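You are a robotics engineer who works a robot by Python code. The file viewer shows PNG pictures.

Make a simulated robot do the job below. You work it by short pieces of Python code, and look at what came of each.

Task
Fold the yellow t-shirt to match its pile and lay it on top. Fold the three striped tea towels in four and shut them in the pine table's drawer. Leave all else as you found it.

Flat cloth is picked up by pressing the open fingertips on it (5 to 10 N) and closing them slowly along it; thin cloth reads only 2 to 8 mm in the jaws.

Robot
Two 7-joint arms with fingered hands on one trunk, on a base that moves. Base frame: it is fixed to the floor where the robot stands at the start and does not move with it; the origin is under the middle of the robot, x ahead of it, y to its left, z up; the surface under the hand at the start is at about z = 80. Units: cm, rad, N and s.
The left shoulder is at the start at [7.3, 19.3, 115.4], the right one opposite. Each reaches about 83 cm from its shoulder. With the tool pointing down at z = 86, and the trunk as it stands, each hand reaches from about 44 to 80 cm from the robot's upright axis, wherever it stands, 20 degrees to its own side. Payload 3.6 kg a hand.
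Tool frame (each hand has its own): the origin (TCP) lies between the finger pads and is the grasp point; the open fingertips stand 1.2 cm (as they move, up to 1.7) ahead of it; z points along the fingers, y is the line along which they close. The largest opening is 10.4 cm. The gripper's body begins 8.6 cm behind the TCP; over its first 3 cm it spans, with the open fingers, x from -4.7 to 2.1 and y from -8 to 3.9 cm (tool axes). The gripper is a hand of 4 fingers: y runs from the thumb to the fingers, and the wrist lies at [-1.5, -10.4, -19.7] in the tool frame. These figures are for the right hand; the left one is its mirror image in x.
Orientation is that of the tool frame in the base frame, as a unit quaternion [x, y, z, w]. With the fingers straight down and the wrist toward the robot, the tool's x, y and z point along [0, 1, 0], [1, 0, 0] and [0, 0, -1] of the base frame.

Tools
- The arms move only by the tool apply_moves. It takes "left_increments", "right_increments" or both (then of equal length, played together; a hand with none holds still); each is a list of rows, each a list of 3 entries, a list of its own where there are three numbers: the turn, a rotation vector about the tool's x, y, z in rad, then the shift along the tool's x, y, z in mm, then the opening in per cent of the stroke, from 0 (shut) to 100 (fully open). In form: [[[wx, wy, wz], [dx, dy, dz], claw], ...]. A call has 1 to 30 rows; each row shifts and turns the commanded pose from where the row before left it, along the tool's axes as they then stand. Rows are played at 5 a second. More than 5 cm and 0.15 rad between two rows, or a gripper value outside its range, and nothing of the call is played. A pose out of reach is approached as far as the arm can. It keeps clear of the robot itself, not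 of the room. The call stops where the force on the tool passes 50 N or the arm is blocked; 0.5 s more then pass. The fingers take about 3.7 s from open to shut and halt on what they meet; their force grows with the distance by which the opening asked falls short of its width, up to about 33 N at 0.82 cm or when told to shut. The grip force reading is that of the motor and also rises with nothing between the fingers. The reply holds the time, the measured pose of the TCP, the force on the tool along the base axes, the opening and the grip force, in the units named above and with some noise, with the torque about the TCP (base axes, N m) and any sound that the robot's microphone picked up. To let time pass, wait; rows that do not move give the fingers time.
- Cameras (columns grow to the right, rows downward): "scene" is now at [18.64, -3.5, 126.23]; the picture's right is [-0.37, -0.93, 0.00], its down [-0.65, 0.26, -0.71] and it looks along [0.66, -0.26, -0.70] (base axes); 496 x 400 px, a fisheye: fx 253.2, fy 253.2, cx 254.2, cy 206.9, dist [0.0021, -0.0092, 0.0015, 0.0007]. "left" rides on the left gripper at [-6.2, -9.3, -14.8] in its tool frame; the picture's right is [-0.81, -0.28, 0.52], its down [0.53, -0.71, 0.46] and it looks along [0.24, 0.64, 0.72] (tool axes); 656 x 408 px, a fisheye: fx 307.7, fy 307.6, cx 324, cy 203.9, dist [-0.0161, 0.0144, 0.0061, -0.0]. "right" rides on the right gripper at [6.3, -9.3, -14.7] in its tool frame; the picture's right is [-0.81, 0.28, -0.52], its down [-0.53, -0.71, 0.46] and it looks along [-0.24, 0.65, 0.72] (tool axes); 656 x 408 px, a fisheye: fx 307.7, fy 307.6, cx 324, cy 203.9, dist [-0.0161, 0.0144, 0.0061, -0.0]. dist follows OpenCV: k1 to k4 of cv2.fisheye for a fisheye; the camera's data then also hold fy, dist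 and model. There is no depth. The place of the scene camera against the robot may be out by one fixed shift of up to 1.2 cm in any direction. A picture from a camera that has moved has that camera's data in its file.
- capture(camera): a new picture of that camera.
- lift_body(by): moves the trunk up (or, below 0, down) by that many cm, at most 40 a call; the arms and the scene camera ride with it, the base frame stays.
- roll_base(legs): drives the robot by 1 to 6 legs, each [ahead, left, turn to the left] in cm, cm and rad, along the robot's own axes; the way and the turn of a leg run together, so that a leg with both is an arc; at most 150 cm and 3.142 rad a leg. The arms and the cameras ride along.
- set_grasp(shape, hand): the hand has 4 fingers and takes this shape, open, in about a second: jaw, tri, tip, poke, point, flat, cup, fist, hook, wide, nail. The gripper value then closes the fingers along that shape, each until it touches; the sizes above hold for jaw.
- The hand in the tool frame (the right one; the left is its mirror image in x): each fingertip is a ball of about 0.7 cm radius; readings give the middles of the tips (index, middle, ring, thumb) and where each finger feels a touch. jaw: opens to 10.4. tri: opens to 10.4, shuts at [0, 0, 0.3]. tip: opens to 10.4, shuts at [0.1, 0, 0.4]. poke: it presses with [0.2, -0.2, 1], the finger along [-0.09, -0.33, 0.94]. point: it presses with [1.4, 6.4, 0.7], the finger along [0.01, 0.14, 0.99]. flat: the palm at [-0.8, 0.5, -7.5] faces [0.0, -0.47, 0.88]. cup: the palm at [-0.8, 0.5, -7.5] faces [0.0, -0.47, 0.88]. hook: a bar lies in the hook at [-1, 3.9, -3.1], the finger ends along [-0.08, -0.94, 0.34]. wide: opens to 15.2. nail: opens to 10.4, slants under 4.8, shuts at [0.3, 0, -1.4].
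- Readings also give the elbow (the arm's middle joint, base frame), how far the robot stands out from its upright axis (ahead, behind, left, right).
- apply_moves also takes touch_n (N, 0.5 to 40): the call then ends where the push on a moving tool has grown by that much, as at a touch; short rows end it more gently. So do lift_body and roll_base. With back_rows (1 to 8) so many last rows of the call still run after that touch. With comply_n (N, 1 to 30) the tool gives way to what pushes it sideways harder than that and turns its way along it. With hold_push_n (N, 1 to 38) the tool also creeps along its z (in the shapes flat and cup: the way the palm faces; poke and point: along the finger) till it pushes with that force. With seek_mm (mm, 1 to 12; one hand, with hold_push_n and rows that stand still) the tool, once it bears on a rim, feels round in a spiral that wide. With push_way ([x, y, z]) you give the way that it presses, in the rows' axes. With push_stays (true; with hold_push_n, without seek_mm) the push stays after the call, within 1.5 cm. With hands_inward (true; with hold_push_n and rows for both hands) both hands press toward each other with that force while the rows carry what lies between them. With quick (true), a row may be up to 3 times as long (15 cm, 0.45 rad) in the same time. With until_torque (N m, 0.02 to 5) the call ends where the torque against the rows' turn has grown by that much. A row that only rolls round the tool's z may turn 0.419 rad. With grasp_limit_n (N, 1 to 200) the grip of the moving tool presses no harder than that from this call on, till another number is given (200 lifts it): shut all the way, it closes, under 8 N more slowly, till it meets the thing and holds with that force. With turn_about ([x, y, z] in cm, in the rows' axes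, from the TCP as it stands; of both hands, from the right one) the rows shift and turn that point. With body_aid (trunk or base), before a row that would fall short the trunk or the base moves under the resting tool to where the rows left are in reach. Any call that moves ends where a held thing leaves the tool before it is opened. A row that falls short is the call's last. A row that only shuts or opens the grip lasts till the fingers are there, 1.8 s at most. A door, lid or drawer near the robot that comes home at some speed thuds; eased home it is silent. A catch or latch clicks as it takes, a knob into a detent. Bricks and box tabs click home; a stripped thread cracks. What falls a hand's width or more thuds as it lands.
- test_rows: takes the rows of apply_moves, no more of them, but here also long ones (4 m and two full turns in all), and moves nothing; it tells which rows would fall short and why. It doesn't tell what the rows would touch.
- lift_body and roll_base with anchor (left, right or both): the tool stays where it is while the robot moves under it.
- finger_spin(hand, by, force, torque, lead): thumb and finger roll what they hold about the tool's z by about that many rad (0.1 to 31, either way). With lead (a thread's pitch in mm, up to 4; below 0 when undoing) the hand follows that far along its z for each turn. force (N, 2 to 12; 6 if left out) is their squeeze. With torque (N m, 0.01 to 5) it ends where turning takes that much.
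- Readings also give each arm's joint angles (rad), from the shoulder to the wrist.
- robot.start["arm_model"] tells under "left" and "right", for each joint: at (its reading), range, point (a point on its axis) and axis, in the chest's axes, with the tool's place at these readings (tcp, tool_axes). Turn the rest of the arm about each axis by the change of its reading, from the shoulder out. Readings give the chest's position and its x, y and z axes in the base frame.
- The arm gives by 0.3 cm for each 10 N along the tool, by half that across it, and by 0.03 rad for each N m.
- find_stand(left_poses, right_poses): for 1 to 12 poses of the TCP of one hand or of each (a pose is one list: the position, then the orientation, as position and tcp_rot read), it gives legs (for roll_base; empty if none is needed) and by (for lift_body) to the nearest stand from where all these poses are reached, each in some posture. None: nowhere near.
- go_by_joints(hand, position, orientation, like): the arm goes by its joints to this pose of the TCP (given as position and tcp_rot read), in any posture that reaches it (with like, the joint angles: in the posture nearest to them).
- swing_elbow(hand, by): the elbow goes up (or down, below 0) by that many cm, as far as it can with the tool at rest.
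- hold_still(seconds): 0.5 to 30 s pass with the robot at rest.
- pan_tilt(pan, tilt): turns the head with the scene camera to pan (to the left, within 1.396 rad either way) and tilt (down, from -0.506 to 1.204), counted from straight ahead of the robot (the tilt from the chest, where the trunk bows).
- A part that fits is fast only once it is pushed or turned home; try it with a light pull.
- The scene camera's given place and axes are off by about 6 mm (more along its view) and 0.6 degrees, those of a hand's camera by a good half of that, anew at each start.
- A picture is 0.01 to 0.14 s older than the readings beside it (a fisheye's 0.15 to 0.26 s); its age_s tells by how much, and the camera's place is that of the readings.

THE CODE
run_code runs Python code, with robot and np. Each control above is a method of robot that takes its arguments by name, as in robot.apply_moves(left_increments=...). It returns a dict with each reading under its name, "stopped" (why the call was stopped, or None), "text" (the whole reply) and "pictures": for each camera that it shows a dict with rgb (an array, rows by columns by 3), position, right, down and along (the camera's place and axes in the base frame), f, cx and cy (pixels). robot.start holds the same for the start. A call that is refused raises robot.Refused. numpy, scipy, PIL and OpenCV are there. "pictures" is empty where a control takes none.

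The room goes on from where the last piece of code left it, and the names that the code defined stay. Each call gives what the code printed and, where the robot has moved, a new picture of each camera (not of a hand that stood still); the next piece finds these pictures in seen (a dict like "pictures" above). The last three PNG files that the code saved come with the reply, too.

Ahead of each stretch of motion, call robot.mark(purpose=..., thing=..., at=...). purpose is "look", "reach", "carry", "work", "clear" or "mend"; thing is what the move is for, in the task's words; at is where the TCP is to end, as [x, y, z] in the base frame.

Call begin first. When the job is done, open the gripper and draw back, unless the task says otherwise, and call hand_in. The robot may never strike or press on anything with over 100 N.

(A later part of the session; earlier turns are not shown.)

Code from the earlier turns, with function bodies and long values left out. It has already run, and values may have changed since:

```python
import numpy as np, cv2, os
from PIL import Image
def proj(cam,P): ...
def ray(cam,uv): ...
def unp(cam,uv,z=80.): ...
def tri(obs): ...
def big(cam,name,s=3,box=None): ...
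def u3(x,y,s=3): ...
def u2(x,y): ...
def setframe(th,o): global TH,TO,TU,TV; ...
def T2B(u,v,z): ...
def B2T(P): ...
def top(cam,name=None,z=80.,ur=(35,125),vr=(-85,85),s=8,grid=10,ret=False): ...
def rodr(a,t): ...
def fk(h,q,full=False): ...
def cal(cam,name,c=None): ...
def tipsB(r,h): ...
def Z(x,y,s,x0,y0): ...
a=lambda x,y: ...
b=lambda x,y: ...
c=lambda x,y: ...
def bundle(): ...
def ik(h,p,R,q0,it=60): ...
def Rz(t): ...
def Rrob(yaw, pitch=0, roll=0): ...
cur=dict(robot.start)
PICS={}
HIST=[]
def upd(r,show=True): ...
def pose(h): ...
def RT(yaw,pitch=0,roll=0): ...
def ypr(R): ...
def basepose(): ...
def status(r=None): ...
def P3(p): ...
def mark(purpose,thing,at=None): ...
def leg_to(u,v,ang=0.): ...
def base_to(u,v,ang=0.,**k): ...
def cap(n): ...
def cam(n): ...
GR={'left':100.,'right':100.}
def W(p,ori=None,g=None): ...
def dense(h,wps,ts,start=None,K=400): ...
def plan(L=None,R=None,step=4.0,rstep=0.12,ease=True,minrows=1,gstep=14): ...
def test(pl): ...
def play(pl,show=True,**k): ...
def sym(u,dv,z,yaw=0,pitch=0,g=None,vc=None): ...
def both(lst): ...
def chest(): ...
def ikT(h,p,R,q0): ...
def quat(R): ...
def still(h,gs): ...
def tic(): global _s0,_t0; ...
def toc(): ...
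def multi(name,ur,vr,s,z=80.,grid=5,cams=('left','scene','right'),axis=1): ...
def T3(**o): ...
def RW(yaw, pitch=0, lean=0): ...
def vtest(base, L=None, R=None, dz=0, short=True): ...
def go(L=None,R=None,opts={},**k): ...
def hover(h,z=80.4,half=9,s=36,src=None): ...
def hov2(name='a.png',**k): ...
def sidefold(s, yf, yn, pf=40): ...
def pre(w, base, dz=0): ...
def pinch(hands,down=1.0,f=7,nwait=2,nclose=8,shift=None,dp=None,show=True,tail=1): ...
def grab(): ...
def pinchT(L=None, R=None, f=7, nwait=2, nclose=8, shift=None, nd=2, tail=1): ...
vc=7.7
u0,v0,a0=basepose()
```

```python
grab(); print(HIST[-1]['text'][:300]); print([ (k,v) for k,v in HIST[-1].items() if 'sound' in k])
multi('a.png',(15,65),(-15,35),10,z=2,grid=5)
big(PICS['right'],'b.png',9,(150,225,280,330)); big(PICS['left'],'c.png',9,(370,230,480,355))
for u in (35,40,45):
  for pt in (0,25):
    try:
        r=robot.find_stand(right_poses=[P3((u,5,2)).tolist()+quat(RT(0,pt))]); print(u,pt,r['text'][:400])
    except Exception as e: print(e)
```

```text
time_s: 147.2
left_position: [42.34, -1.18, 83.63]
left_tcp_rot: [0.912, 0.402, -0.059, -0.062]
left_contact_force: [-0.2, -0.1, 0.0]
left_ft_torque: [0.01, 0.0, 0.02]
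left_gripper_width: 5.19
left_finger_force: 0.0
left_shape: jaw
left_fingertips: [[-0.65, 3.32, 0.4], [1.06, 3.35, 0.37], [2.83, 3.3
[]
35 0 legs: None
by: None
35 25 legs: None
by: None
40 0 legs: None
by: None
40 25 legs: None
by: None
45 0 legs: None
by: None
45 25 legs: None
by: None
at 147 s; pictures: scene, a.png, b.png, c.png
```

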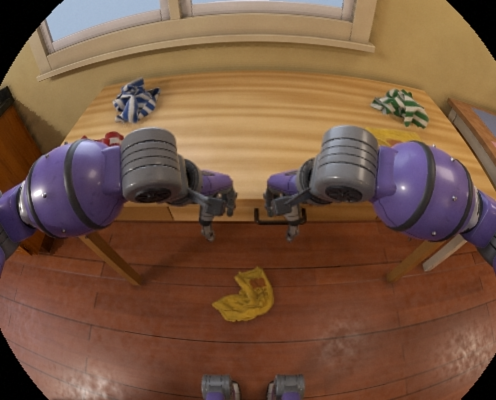

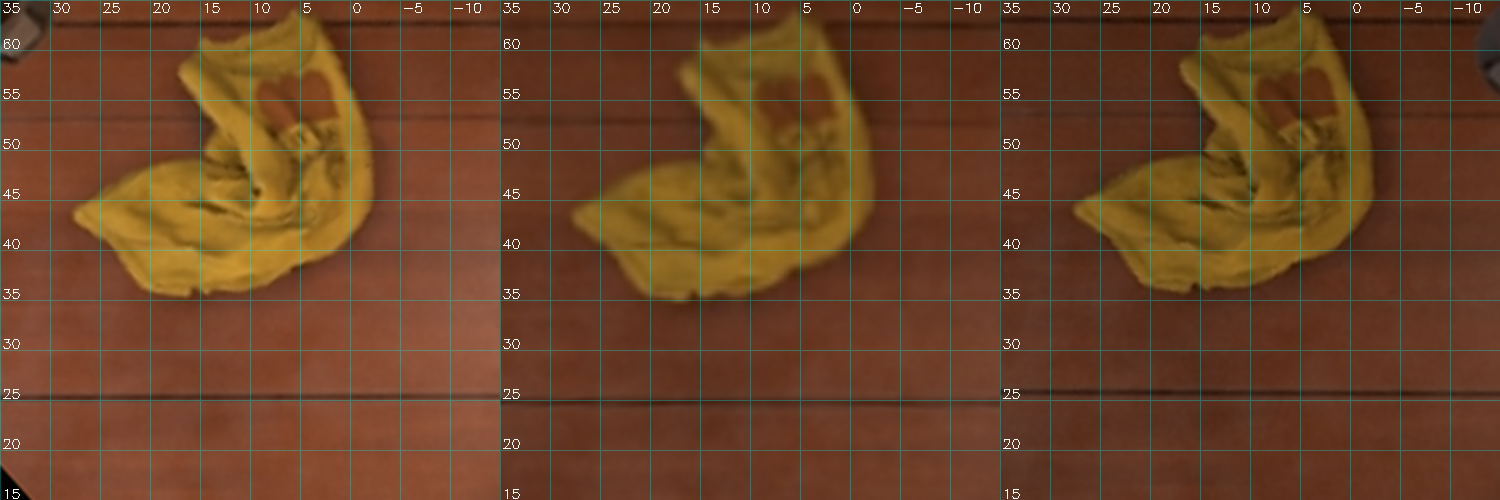

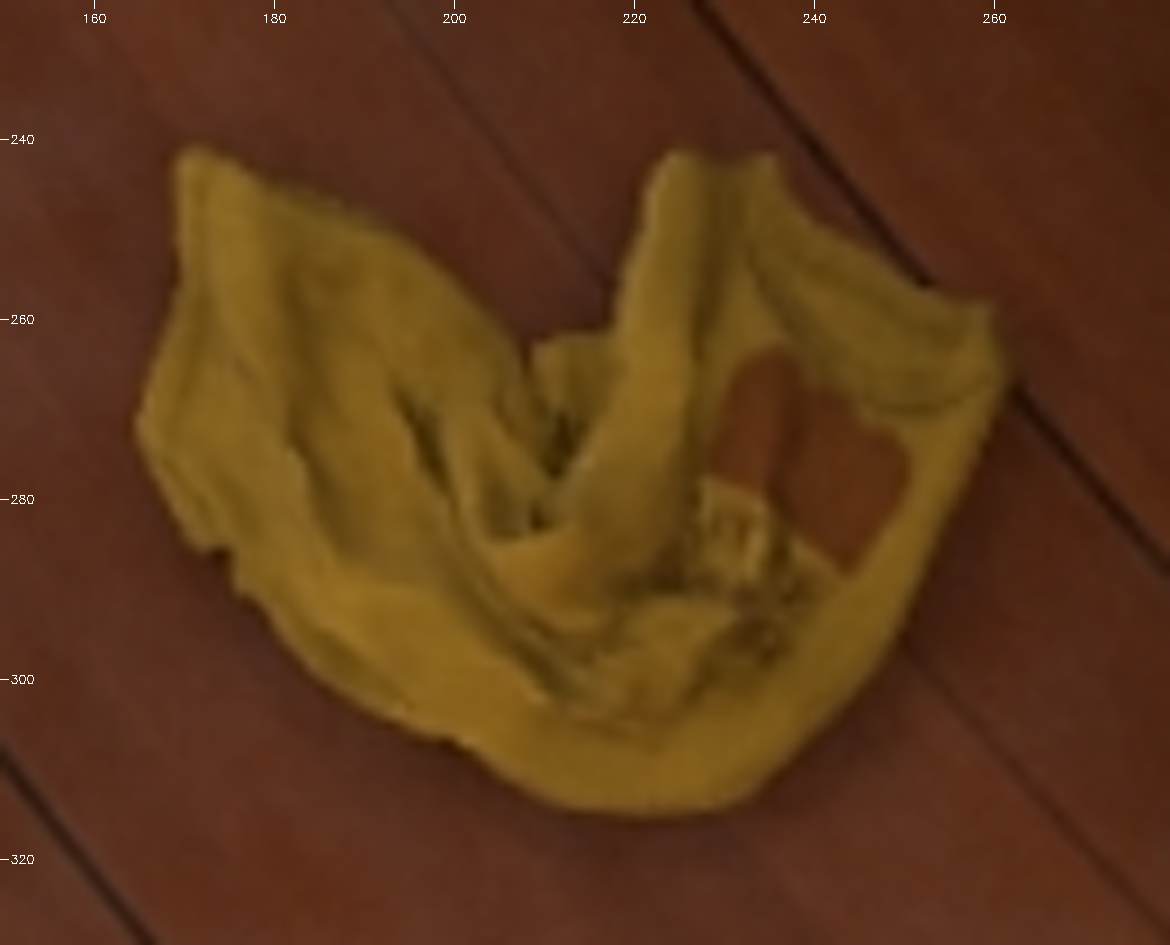

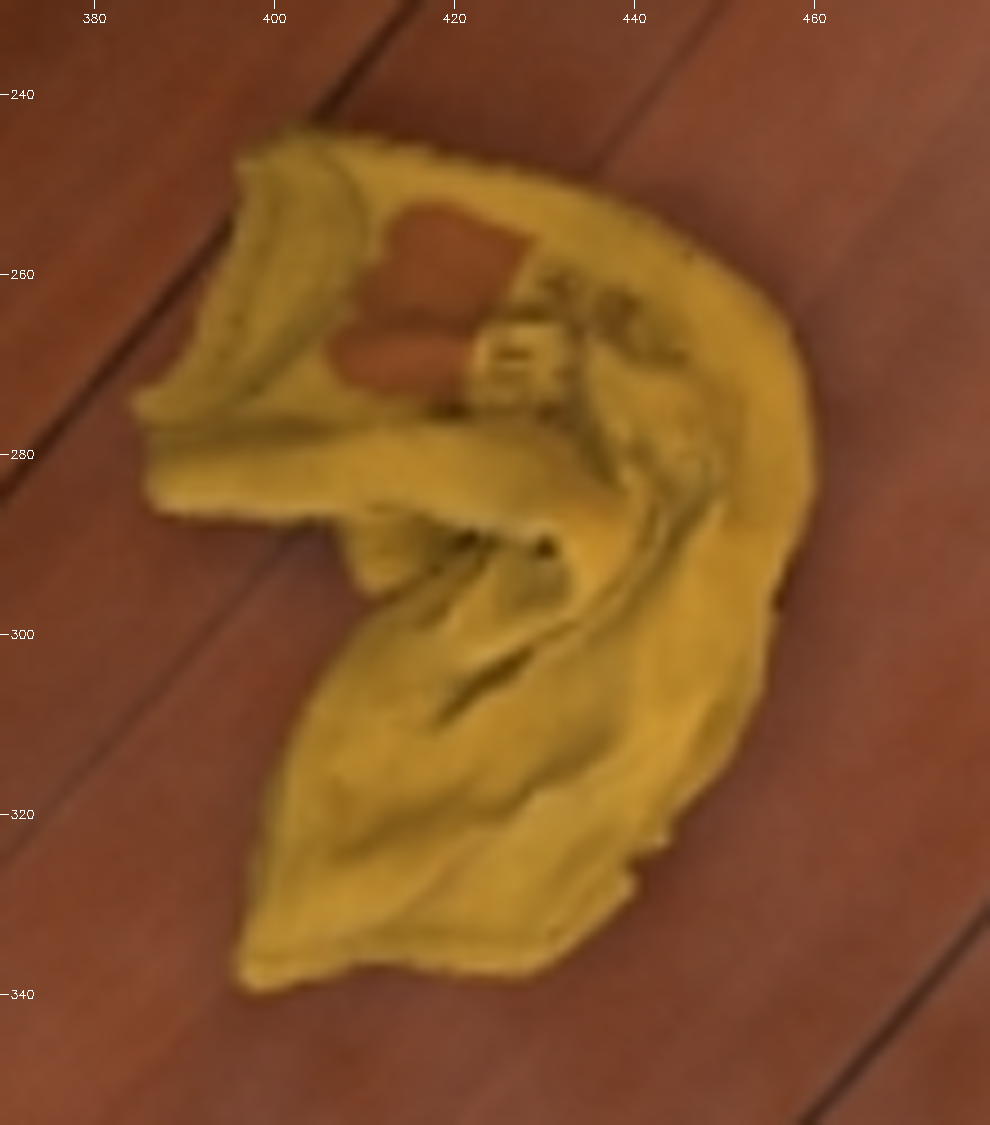

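```python
def fs(h,p,R):
    r=robot.find_stand(**{h+'_poses':[P3(p).tolist()+quat(R)]}); return r.get('legs'),r.get('by')
tic()
for z in (30,20,14,10,7,5,3):
    print(z,[ (pt,fs('right',(38,0,z),RT(0,pt))) for pt in (0,-25)])
toc()
print(vtest(basepose(),R=[W((25,-15,3),RT(0,-15))]))
print(robot.test_rows(**plan(R=[W((30,-15,10),RT(0,-15))],step=100,rstep=3))['text'])
```

```text
30 [(0, ([], -30.0)), (-25, ([], -30.0))]
20 [(0, ([], -30.0)), (-25, ([[7.5, 0.0, 0.0]], -30.0))]
14 [(0, ([[7.5, 7.5, 0.0]], -30.0)), (-25, ([[15.0, 7.5, 0.0]], -30.0))]
10 [(0, ([[7.5, 7.5, 0.0]], -30.0)), (-25, ([[15.0, 7.5, 0.0]], -30.0))]
7 [(0, (None, None)), (-25, ([[15.0, 15.0, 0.0]], -30.0))]
5 [(0, (None, None)), (-25, (None, None))]
3 [(0, (None, None)), (-25, (None, None))]
wall 2 s for sim 0.0 s; now 04:00
right hand would fall short: row 1 (row 1: the arm is stretched; short by 35.8 cm and 0.157 rad; the last pose is in reach with the trunk moved by -35.0 cm; with body_aid the robot looks for a place from which the rows are in reac
right hand would fall short: row 1 (row 1: the arm is stretched; short by 29.5 cm and 0.157 rad; the last pose is in reach with the trunk moved by -30.0 cm; with body_aid the robot looks for a place from which the rows are in reach)
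right fingertips at the last pose, as now bent (base frame): [[26.1, -25.0, 8.7], [25.5, -26.6, 8.7], [25.0, -28.2, 9.1], [19.9, -23.3, 10.5]]
at 147 s; pictures: scene
```

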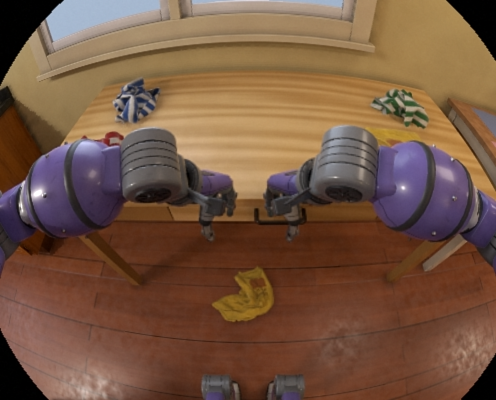

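```python
tic()
mark('mend','yellow t-shirt',(40,13.6,64))
r=upd(robot.lift_body(by=-20))
print(cur['chest axes'],cur['trunk travel left (down, up)'],cur['stands out'],cur['head pan, tilt'])
toc()
```

```text
L [40.2 13.7 63.7] ypr [-22.  -9.  -3.] w 5.19 gf 0.0 F [-0.4 -0.3 -0.1] q [1.24, 0.63, -0.87, 2.33, 0.59, -1.64, 0.79] elb [24. 43. 74.]
  R [40.2  2.  63.7] ypr [22. -9.  4.] w 5.08 gf 0.1 F [-0.6 -0.4  0. ] q [1.21, 0.59, -0.84, 2.32, 0.57, -1.67, 0.76] elb [ 24. -27.  73.]
  base [-2.623e+00  7.623e+00 -2.000e-03] t 150.2 chest [ 7.1  7.5 96.9]
[[0.7158, -0.2653, -0.6459], [0.3475, 0.9377, 0.0], [0.6057, -0.2244, 0.7634]] [-18.7, 35.0] [50.0, 30.0, 43.0, 42.0] [0.0, 0.949]
wall 3 s for sim 3.0 s; now 04:01
at 150 s; pictures: scene, right, left
```

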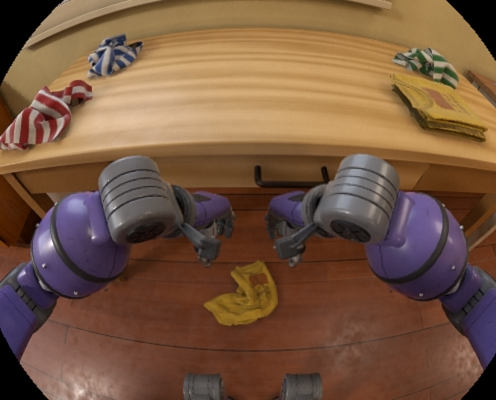

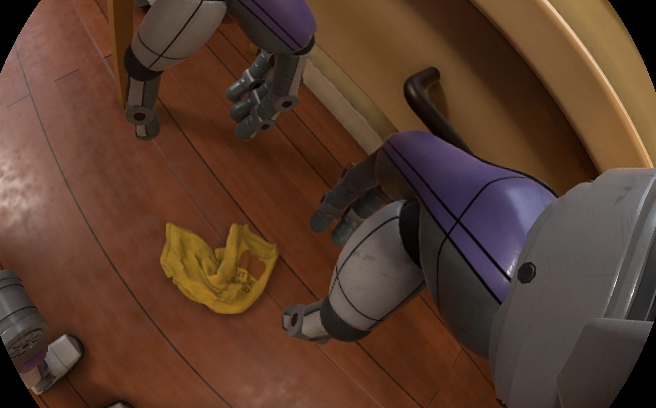

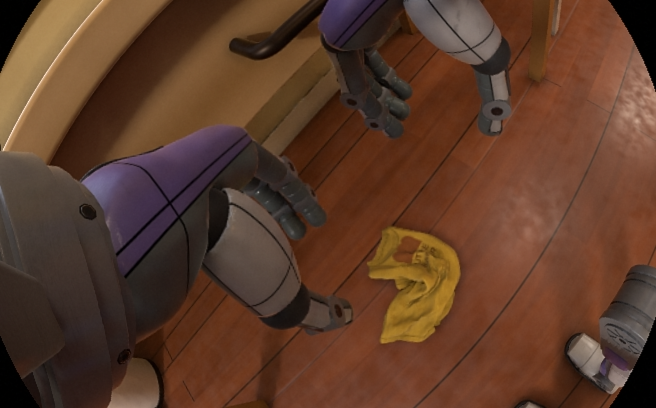

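```python
tic()
r=upd(robot.lift_body(by=-18.7))
print(cur['chest axes'],cur['trunk travel left (down, up)'],cur['stands out'],cur['head pan, tilt'])
toc()
```

```text
L [40.2 13.6 45. ] ypr [-22.  -9.  -4.] w 5.19 gf 0.1 F [-0.1  0.1  0.2] q [1.06, 0.49, -0.68, 2.48, 0.39, -1.8, 0.63] elb [22. 40. 50.]
  R [40.1  1.9 44.9] ypr [23. -9.  4.] w 5.08 gf 0.1 F [-0.5 -0.2  0. ] q [1.05, 0.46, -0.68, 2.48, 0.37, -1.82, 0.61] elb [ 22. -24.  50.]
  base [-2.623e+00  7.623e+00 -2.000e-03] t 153.0 chest [12.3  7.5 78.8]
[[0.6329, -0.2345, -0.7378], [0.3475, 0.9377, 0.0], [0.6918, -0.2564, 0.675]] [0.0, 53.6] [50.0, 29.0, 40.0, 39.0] [0.0, 0.949]
wall 3 s for sim 2.8 s; now 04:01
at 153 s; pictures: scene, right, left
```

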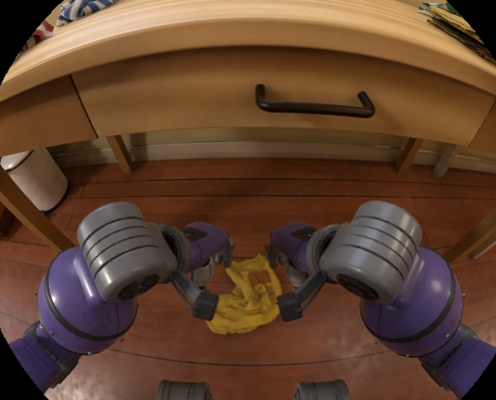

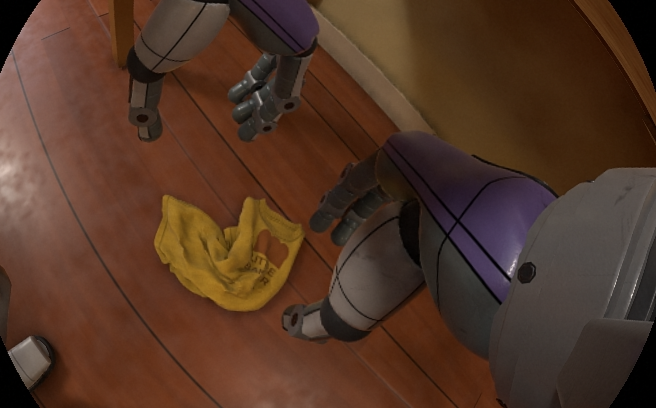

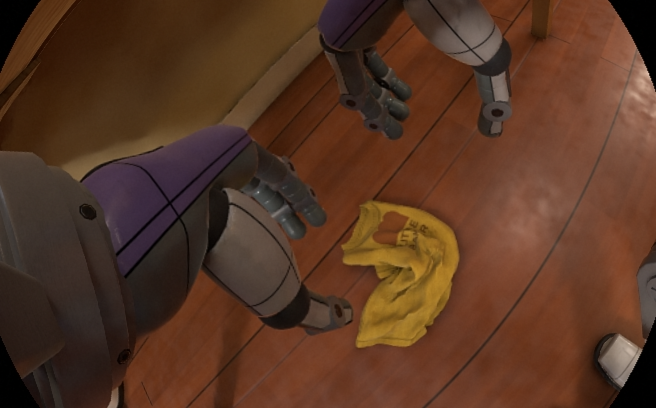

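```python
grab(); print(B2T(cam('scene')['position']))
multi('a.png',(30,68),(-6,32),13,z=2,grid=5)
def zoomP(n,name,p,half=12,S=900):
    c=cam(n); pts=proj(c,np.array([P3((p[0]+a,p[1]+b,p[2])) for a in(-half,half) for b in(-half,half)]))
    x0,y0=np.maximum(pts.min(0).astype(int),0); x1,y1=pts.max(0).astype(int); x1=min(x1,c['rgb'].shape[1]); y1=min(y1,c['rgb'].shape[0])
    s=max(2,int(S/max(x1-x0,y1-y0))); big(c,name,s,(x0,y0,x1,y1)); print(n,'box',(x0,y0,x1,y1),'s',s)
zoomP('left','b.png',(48,13,2),15,1200); zoomP('right','c.png',(48,13,2),15,1200)
```

```text
[26.31334608  7.16018398 84.82147675]
left box (np.int64(295), np.int64(181), np.int64(498), np.int64(385)) s 5
right box (np.int64(117), np.int64(148), np.int64(318), np.int64(347)) s 5
at 153 s; pictures: a.png, b.png, c.png
```

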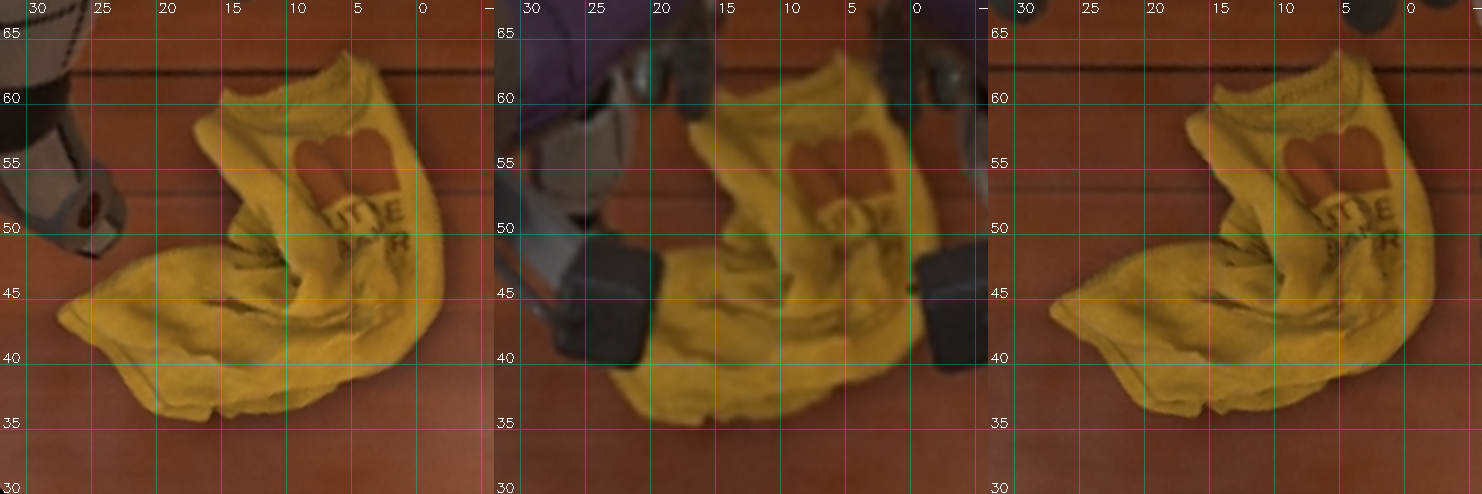

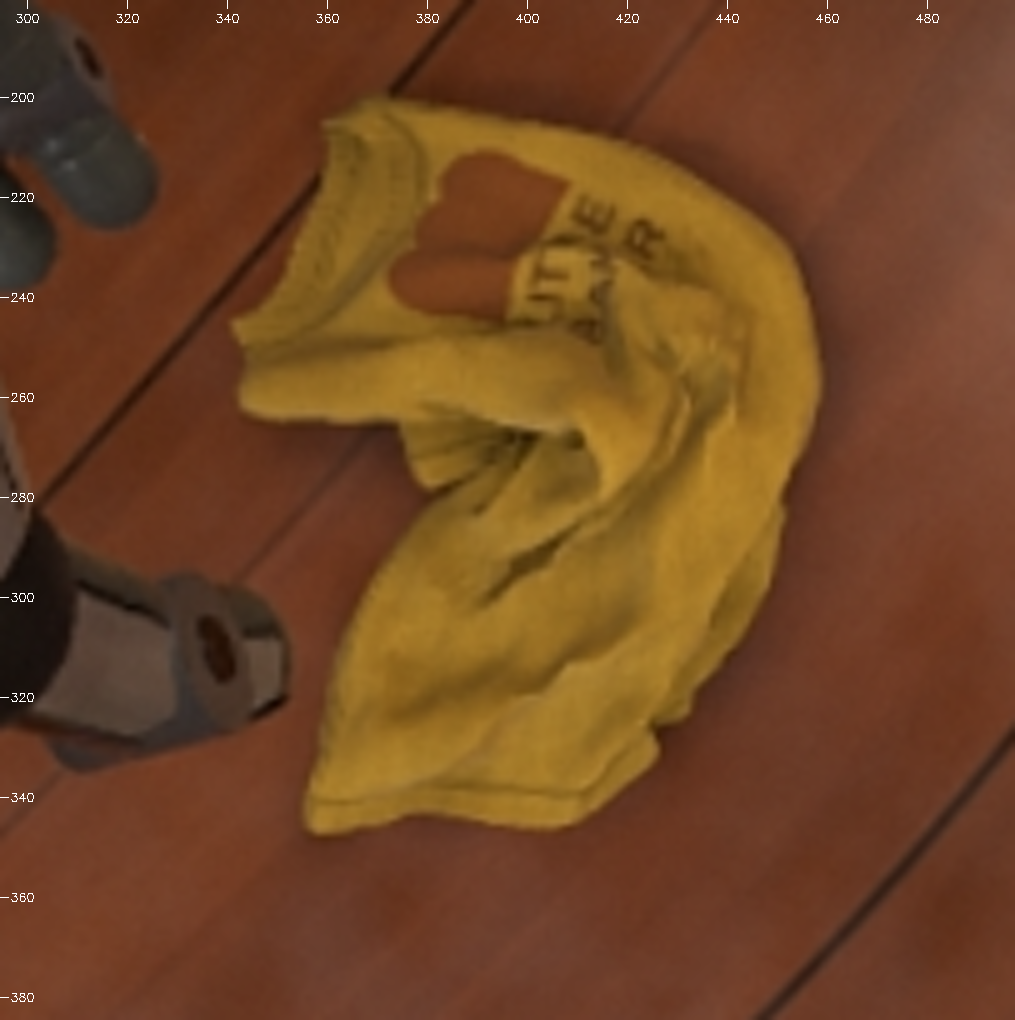

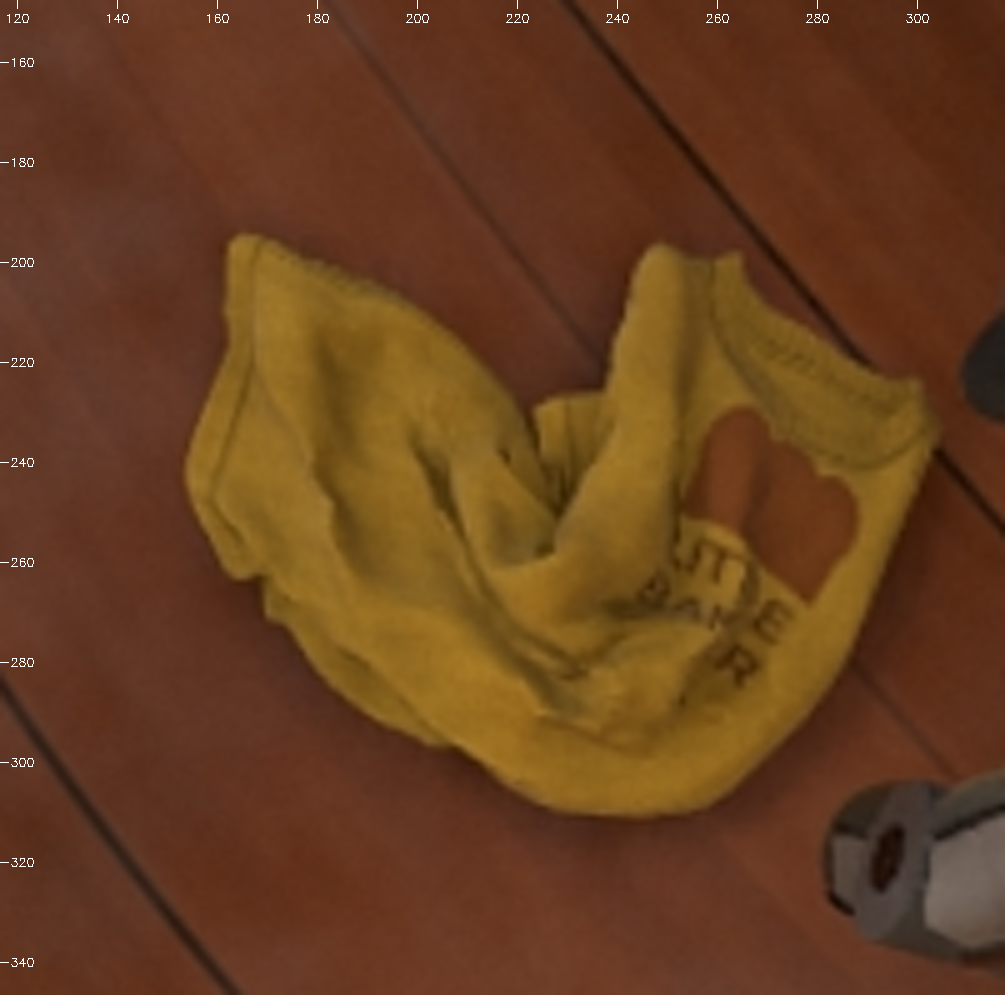

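```python
for base in [(-2.6,7.6,0),(1,7.6,0),(4,7.6,0),(4,4,0)]:
    for yaw in (-45,-60,-75):
        print(base,yaw,vtest(base,L=[W((40.5,20.5,25),RT(yaw,0)),W((40.5,20.5,8),RT(yaw,0)),W((40.5,20.5,1.0),RT(yaw,0))])[:150])
```

```text
(-2.6, 7.6, 0) -45 every row is in reach
(-2.6, 7.6, 0) -60 left hand would fall short: row 3 (row 3: the arm is stretched; short by 1.0 cm and 0.0 rad; no clear posture reaches the last pose from here; with bo
(-2.6, 7.6, 0) -75 left hand would fall short: row 3 (row 3: the arm is stretched; short by 2.2 cm and 0.0 rad; no clear posture reaches the last pose from here; with bo
(1, 7.6, 0) -45 every row is in reach
(1, 7.6, 0) -60 every row is in reach
(1, 7.6, 0) -75 left hand would fall short: row 3 (row 3: the arm is stretched; short by 0.7 cm and 0.0 rad; no clear posture reaches the last pose from here; with bo
(4, 7.6, 0) -45 every row is in reach
(4, 7.6, 0) -60 every row is in reach
(4, 7.6, 0) -75 every row is in reach
(4, 4, 0) -45 every row is in reach
(4, 4, 0) -60 every row is in reach
(4, 4, 0) -75 every row is in reach
at 153 s; pictures: scene
```

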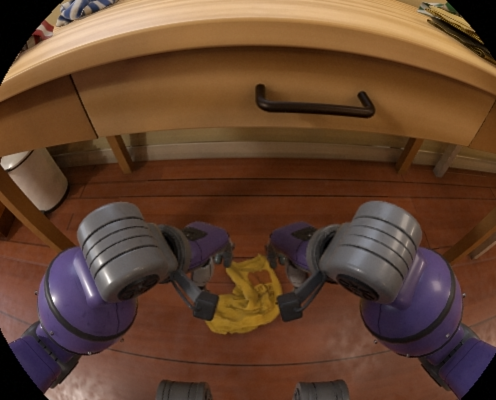

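```python
tic()
mark('mend','yellow t-shirt',(41,21,9))
base_to(1.2,7.6)
go(L=[W((42,20,28),RT(-40,0),54),W((41,21,9),RT(-50,2),54)],step=4.5)
toc()
```

```text
L [44.1 13.7 45. ] ypr [-22.  -9.  -4.] w 5.19 gf 0.0 F [-0.3 -0.2 -0.2] q [1.06, 0.49, -0.69, 2.48, 0.39, -1.81, 0.63] elb [26. 40. 50.]
  R [44.1  2.  45. ] ypr [23. -9.  4.] w 5.08 gf 0.0 F [-0.1 -0.1  0.2] q [1.05, 0.46, -0.68, 2.48, 0.38, -1.82, 0.61] elb [ 26. -24.  50.]
  base [ 1.360e+00  7.436e+00 -2.000e-03] t 154.1 chest [16.2  7.6 78.8]
  L [41.  21.   8.9] ypr [-50.   2.  -0.] w 5.54 gf 0.1 F [ 0.1 -0.1 -0.1] q [0.98, 0.64, -1.22, 1.24, 0.59, -0.07, -0.07] elb [23. 43. 51.]
  R [44.1  2.  45. ] ypr [23. -9.  4.] w 5.08 gf 0.1 F [-0.4 -0.   0.1] q [1.05, 0.46, -0.68, 2.48, 0.37, -1.82, 0.61] elb [ 26. -24.  50.]
  base [ 1.360e+00  7.436e+00 -2.000e-03] t 156.5 chest [16.2  7.6 78.8]
wall 3 s for sim 3.5 s; now 04:03
at 156 s; pictures: scene, right, left
```

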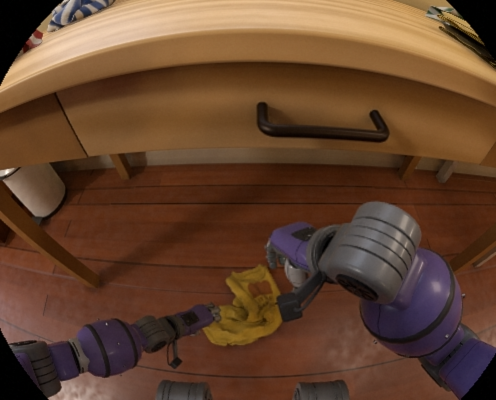

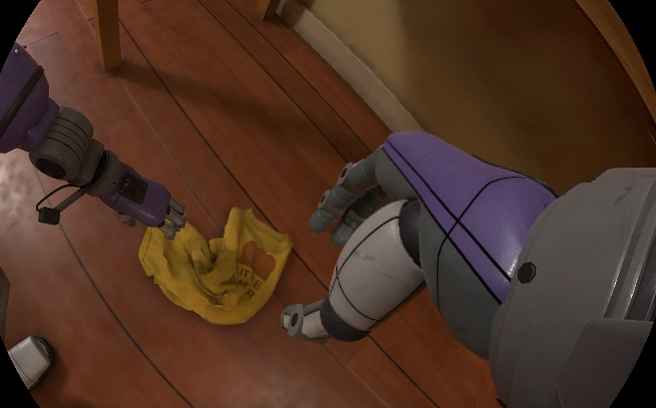

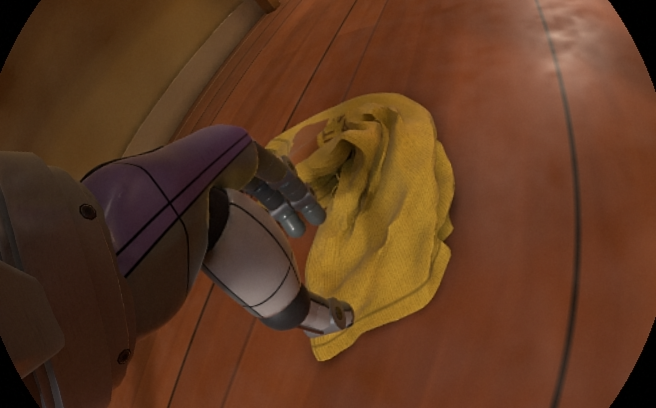

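```python
grab(); Image.fromarray(np.concatenate([hover('left',z=1,half=12,s=28),hover('left',z=1,half=12,s=28,src='scene')],1)).save('a.png')
big(PICS['left'],'b.png',3,(230,60,656,408))
```

```text
at 156 s; pictures: a.png, b.png
```

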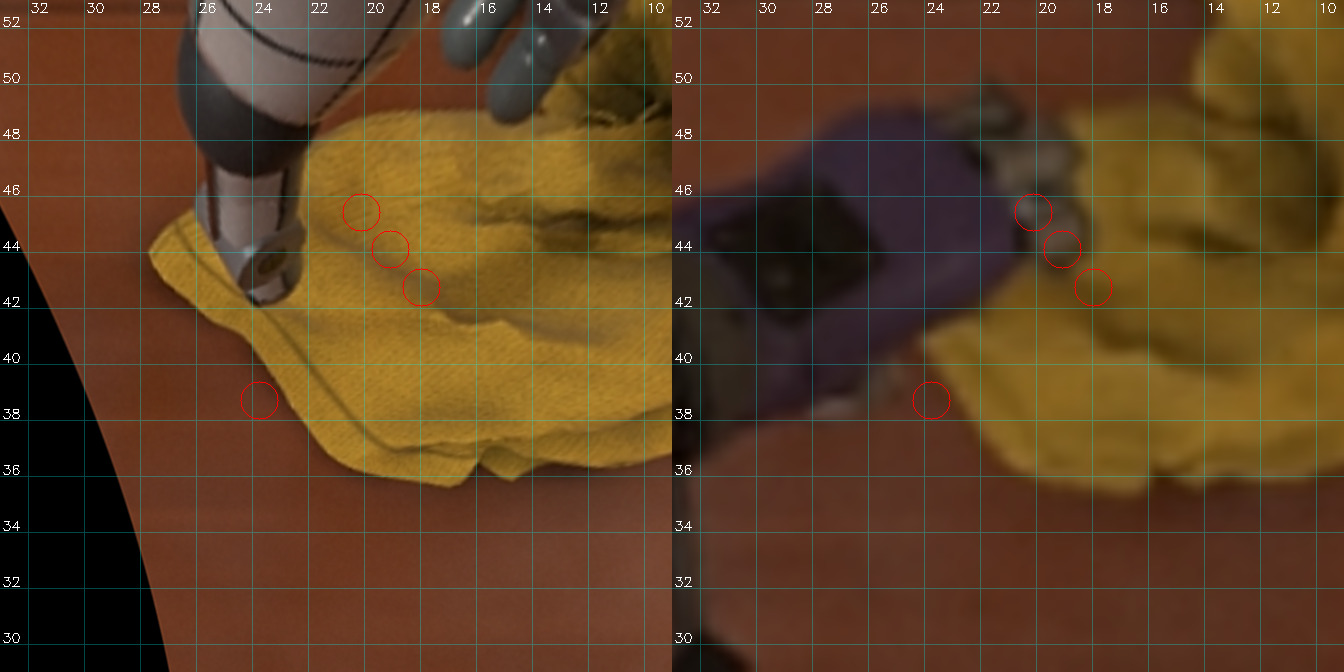

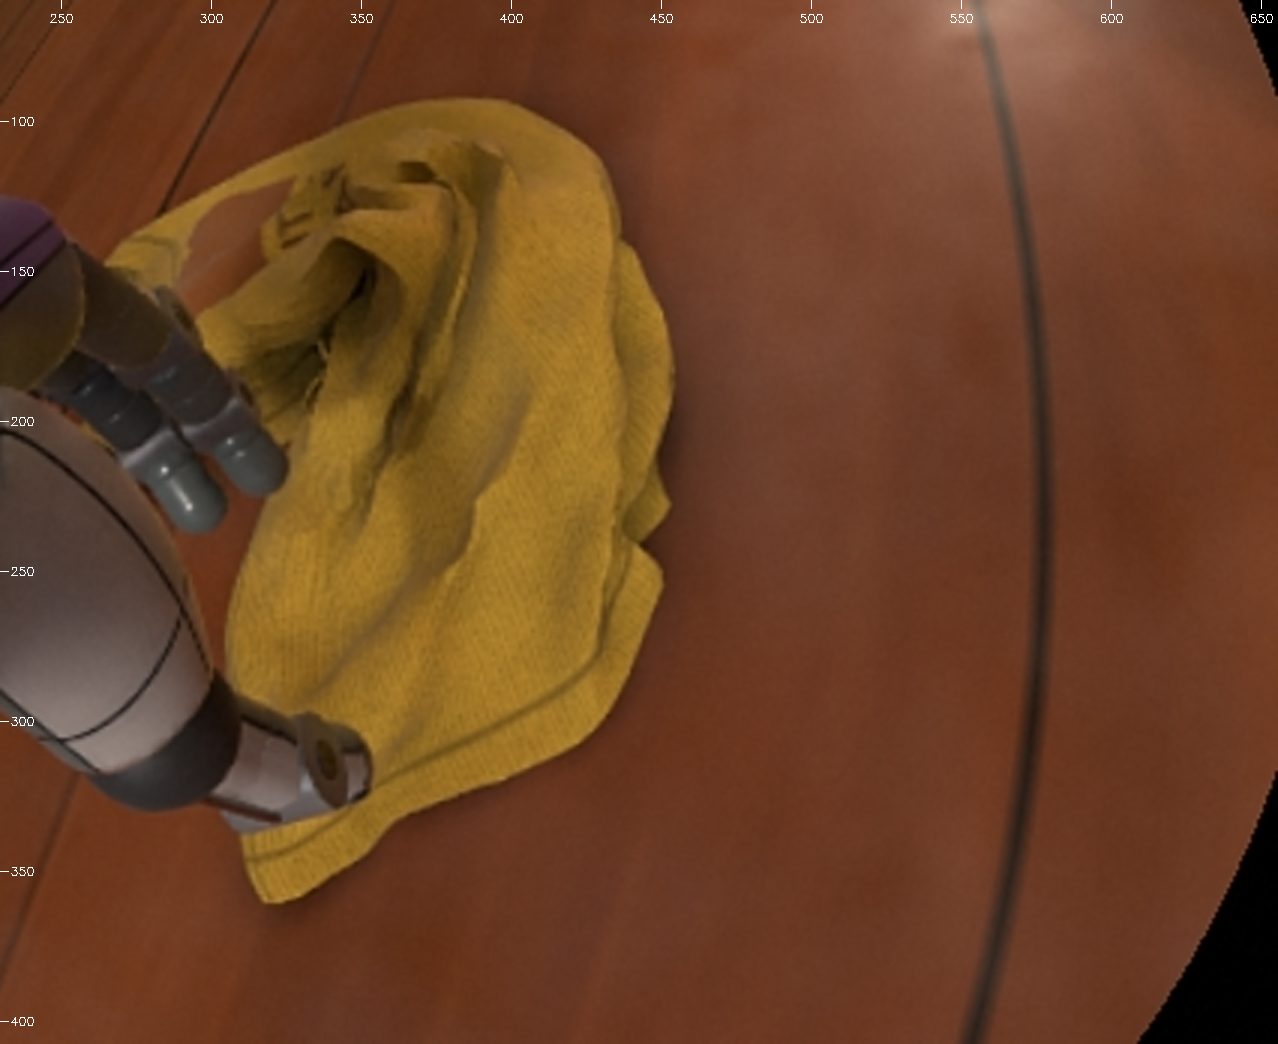

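```python
tic()
mark('mend','yellow t-shirt',(43.9,24,1.2))
go(L=[W((43.9,24.2,3.6),RT(-58,3),46)])
pinchT(L=((43.9,24.2,1.7),None),nd=2,nwait=3)
toc()
```

```text
L [43.9 24.1  3.7] ypr [-58.   3.   0.] w 4.77 gf 0.1 F [-0.3  0.1  0. ] q [1.29, 0.4, -1.88, 0.58, 0.54, 0.44, 0.39] elb [30. 36. 50.]
  R [44.1  2.  45. ] ypr [23. -9.  4.] w 5.08 gf 0.1 F [-0.2 -0.3  0.2] q [1.05, 0.46, -0.68, 2.47, 0.37, -1.82, 0.61] elb [ 26. -24.  50.]
  base [ 1.369e+00  7.440e+00 -2.000e-03] t 157.6 chest [16.2  7.6 78.8]
  L [43.8 24.2  2.5] ypr [-58.   3.   0.] w 4.77 gf 0.0 F [-0.1 -0.1  0. ] q [1.24, 0.24, -1.94, 0.26, 0.51, 0.59, 0.51] elb [29. 32. 49.]
  R [44.1  2.  44.9] ypr [23. -9.  4.] w 5.08 gf 0.0 F [-0.2 -0.2  0.2] q [1.05, 0.46, -0.68, 2.47, 0.37, -1.82, 0.61] elb [ 26. -24.  50.]
  base [ 1.369e+00  7.440e+00 -2.000e-03] t 158.5 chest [16.2  7.5 78.8]
left_increments [[-0.7, 3.09, 0.35], [1.13, 3.14, 0.39], [2.76, 3.21, 0.13], [-0.01, -3.06, 0.25]]
wall 15 s for sim 2.0 s; now 04:04
at 158 s; pictures: scene, left
```

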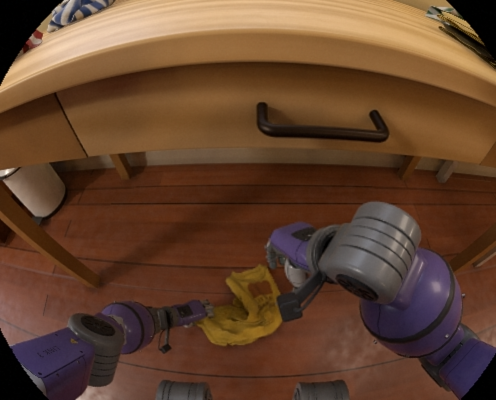

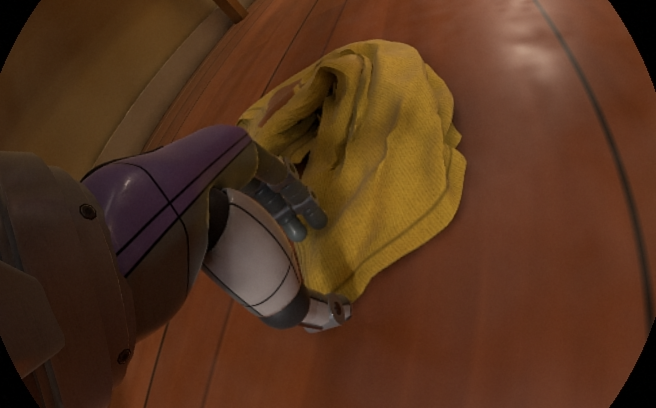

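```python
print(HIST[-1]['stopped'],HIST[-1]['text'][-300:])
GR['left']=46
tic()
go(R=[W((40,-8,34),RT(20,0),50)],opts=dict(show=False))
base_to(5.5,8.2,anchor='left')
print(vtest(basepose(),L=[W((43.9,24.2,0.3),RT(-58,3))]))
toc()
```

```text
None  z of: [0.0, -0.698]
trunk travel left (down, up): [0.1, 53.7]
robot x, y, heading: [3.87, 6.5, -0.357]
stands out: [50.0, 29.0, 34.0, 39.0]
chest position: [17.81, 1.44, 78.85]
chest axes: [[0.6333, -0.2333, -0.7379], [0.3457, 0.9383, 0.0001], [0.6924, -0.2552, 0.6749]]
head pan, tilt: [0.0, 0.949]
  L [43.8 24.2  2.4] ypr [-58.   3.   0.] w 4.77 gf 0.1 F [-0.2 -0.2 -0.1] q [1.19, 0.42, -1.77, 0.63, 0.57, 0.4, 0.24] elb [31. 38. 49.]
  R [44.1 -7.2 34. ] ypr [20.  0.  0.] w 5.08 gf 0.1 F [-0.1 -0.5  0.3] q [0.44, 0.88, -0.52, 2.41, 0.06, -1.01, 0.67] elb [ 16. -34.  57.]
  base [5.373e+00 7.975e+00 5.000e-03] t 161.4 chest [20.3  8.3 78.8]
left hand would fall short: row 1 (row 1: the arm is stretched; short by 0.7 cm and 0.0 rad; no clear posture reaches the last pose from here; with body_aid the robot looks for a place from which the rows are in reach)
wall 74 s for sim 2.9 s; now 04:05
at 161 s; pictures: scene, right
```

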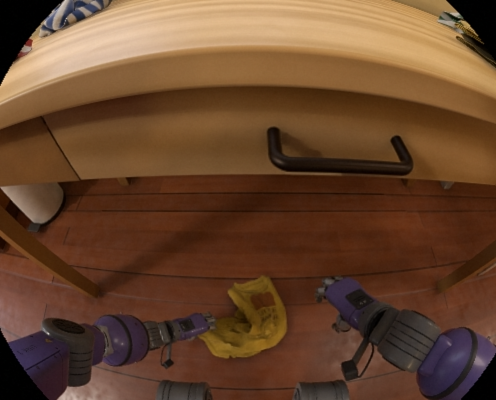

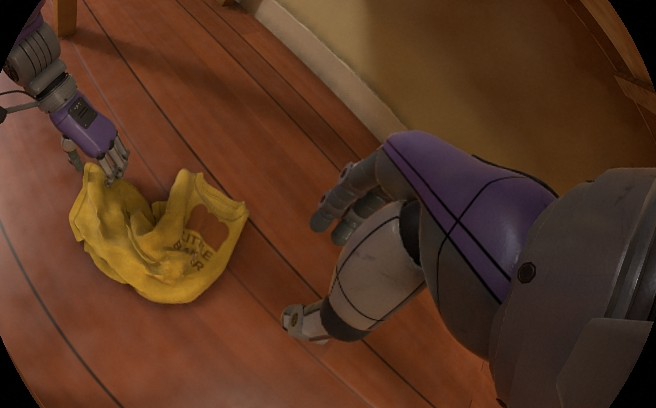

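```python
t=vtest(basepose(),L=[W((43.8,24.0,0.2),RT(-46,1))]); print(t)
if 'short' not in t:
    tic()
    pinchT(L=((43.8,24.0,1.5),RT(-46,1)),nd=2,nwait=3,f=6)
    toc()
```

```text
every row is in reach
  L [43.9 23.8  1.2] ypr [-46.   1.  -0.] w 1.2 gf 12.0 F [ 0.9 -1.6  5.6] q [1.1, 0.37, -1.56, 0.59, 0.67, 0.32, 0.14] elb [30. 36. 48.]
  R [44.1 -7.2 34. ] ypr [20.  0.  0.] w 5.08 gf 0.0 F [-0.3 -0.5  0.2] q [0.44, 0.88, -0.52, 2.41, 0.06, -1.01, 0.67] elb [ 16. -34.  57.]
  base [5.373e+00 7.975e+00 5.000e-03] t 165.5 chest [20.3  8.3 78.8]
left_increments [[-0.48, 1.23, 0.33], [1.1, 1.24, 0.24], [2.84, 0.9, 0.0], [-0.13, -0.56, 0.02]]
wall 111 s for sim 4.1 s; now 04:07
at 166 s; pictures: scene, left
```

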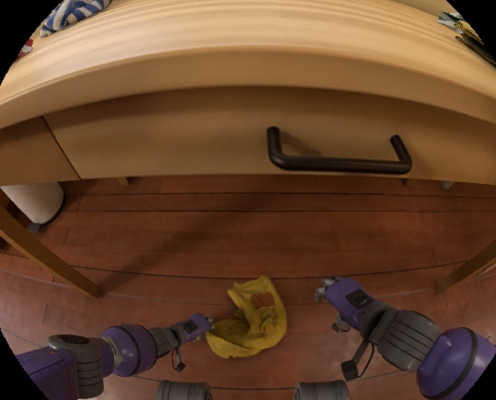

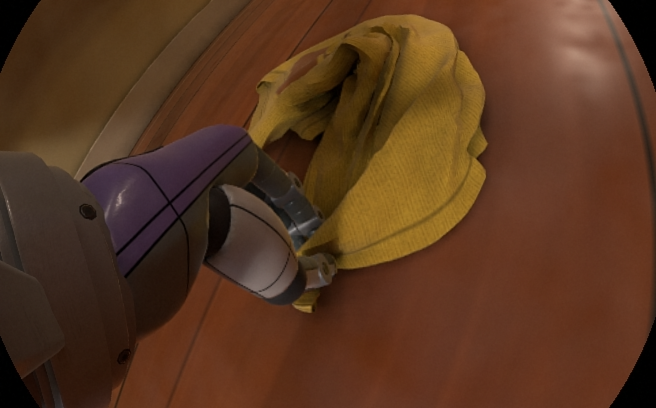

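```python
tic()
mark('mend','yellow t-shirt',(32,16,112))
go(L=[W((43.5,23,12),RT(-44,0)),W((45,20,34),RT(-35,0))],step=4.5)
base_to(-12,7.5)
r=upd(robot.lift_body(by=38.7))
toc()
```

```text
L [45.  20.1 33.9] ypr [-35.  -0.   0.] w 1.09 gf 11.4 F [-0.1  0.1 -0.6] q [0.48, 0.68, -0.44, 2.35, 0.3, -1.05, 0.15] elb [15. 46. 53.]
  R [44.1 -7.2 34. ] ypr [20. -0.  0.] w 5.08 gf 0.1 F [-0.3 -0.4  0.3] q [0.44, 0.88, -0.52, 2.41, 0.06, -1.01, 0.67] elb [ 16. -34.  57.]
  base [5.373e+00 7.975e+00 5.000e-03] t 168.0 chest [20.3  8.3 78.8]
  L [27.9 19.5 33.8] ypr [-36.  -0.   0.] w 1.09 gf 12.0 F [ 0.1  0.  -0.4] q [0.48, 0.68, -0.44, 2.35, 0.3, -1.05, 0.15] elb [-2. 46. 53.]
  R [26.9 -7.7 34. ] ypr [20.  0.  0.] w 5.08 gf 0.0 F [-0.7 -0.6  0.1] q [0.44, 0.88, -0.52, 2.41, 0.06, -1.01, 0.67] elb [ -1. -34.  57.]
  base [-1.1899e+01  7.5020e+00  2.0000e-03] t 169.8 chest [ 3.2  7.8 78.8]
  L [27.8 19.5 72.4] ypr [-36.  -0.   0.] w 1.09 gf 11.7 F [-0.   0.1 -0.7] q [0.5, 0.65, -0.52, 2.15, 0.48, -1.11, 0.13] elb [-2. 45. 90.]
  R [26.8 -7.7 72.6] ypr [20. -0.  0.] w 5.08 gf 0.1 F [-0.8 -0.5  0. ] q [0.37, 0.7, -0.44, 2.23, 0.31, -1.12, 0.4] elb [ -5. -30.  90.]
  base [-1.1953e+01  7.5030e+00  2.0000e-03] t 175.3 chest [ -6.2   7.8 116.3]
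wall 218 s for sim 9.8 s; now 04:11
at 176 s; pictures: scene, right, left
```

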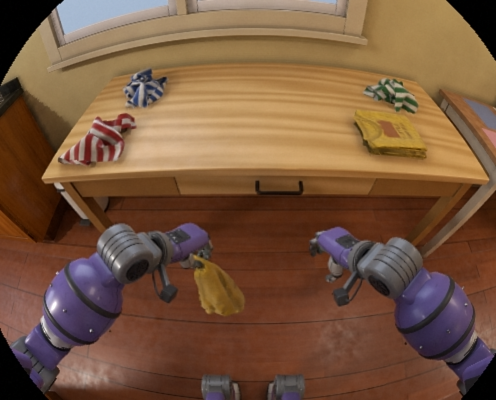

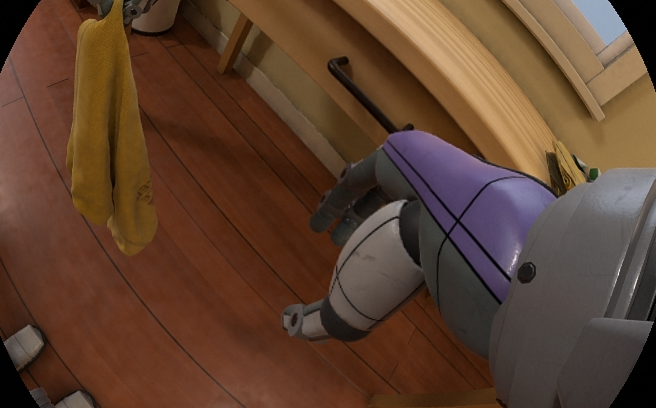

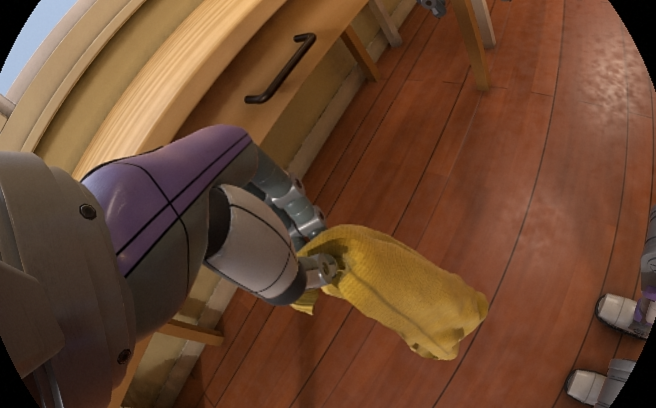

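```python
tic()
mark('mend','yellow t-shirt',(36,14,124))
go(L=[W((32,18,95),RT(-36,10)),W((36,14,124),RT(-36,35))],R=[W((29,-14,82),RT(40,15),55),W((30,-12,92),RT(60,35),60)],step=4.2)
toc()
```

```text
L [ 36.1  14.1 124.1] ypr [-36.  35.  -0.] w 0.78 gf 12.2 F [-0.3 -0.1 -0.3] q [1.75, 0.47, -0.3, 2.23, 1.02, -1.7, 0.53] elb [ 23.  41. 109.]
  R [ 30.  -11.9  92.1] ypr [60. 35. -0.] w 6.19 gf 0.1 F [-0.7 -0.5  0.1] q [0.14, 1.26, 0.1, 2.13, 2.29, -0.59, -1.23] elb [ -5. -41. 106.]
  base [-1.1953e+01  7.5030e+00  2.0000e-03] t 179.0 chest [ -6.2   7.8 116.2]
wall 66 s for sim 3.7 s; now 04:14
at 179 s; pictures: scene, right, left
```

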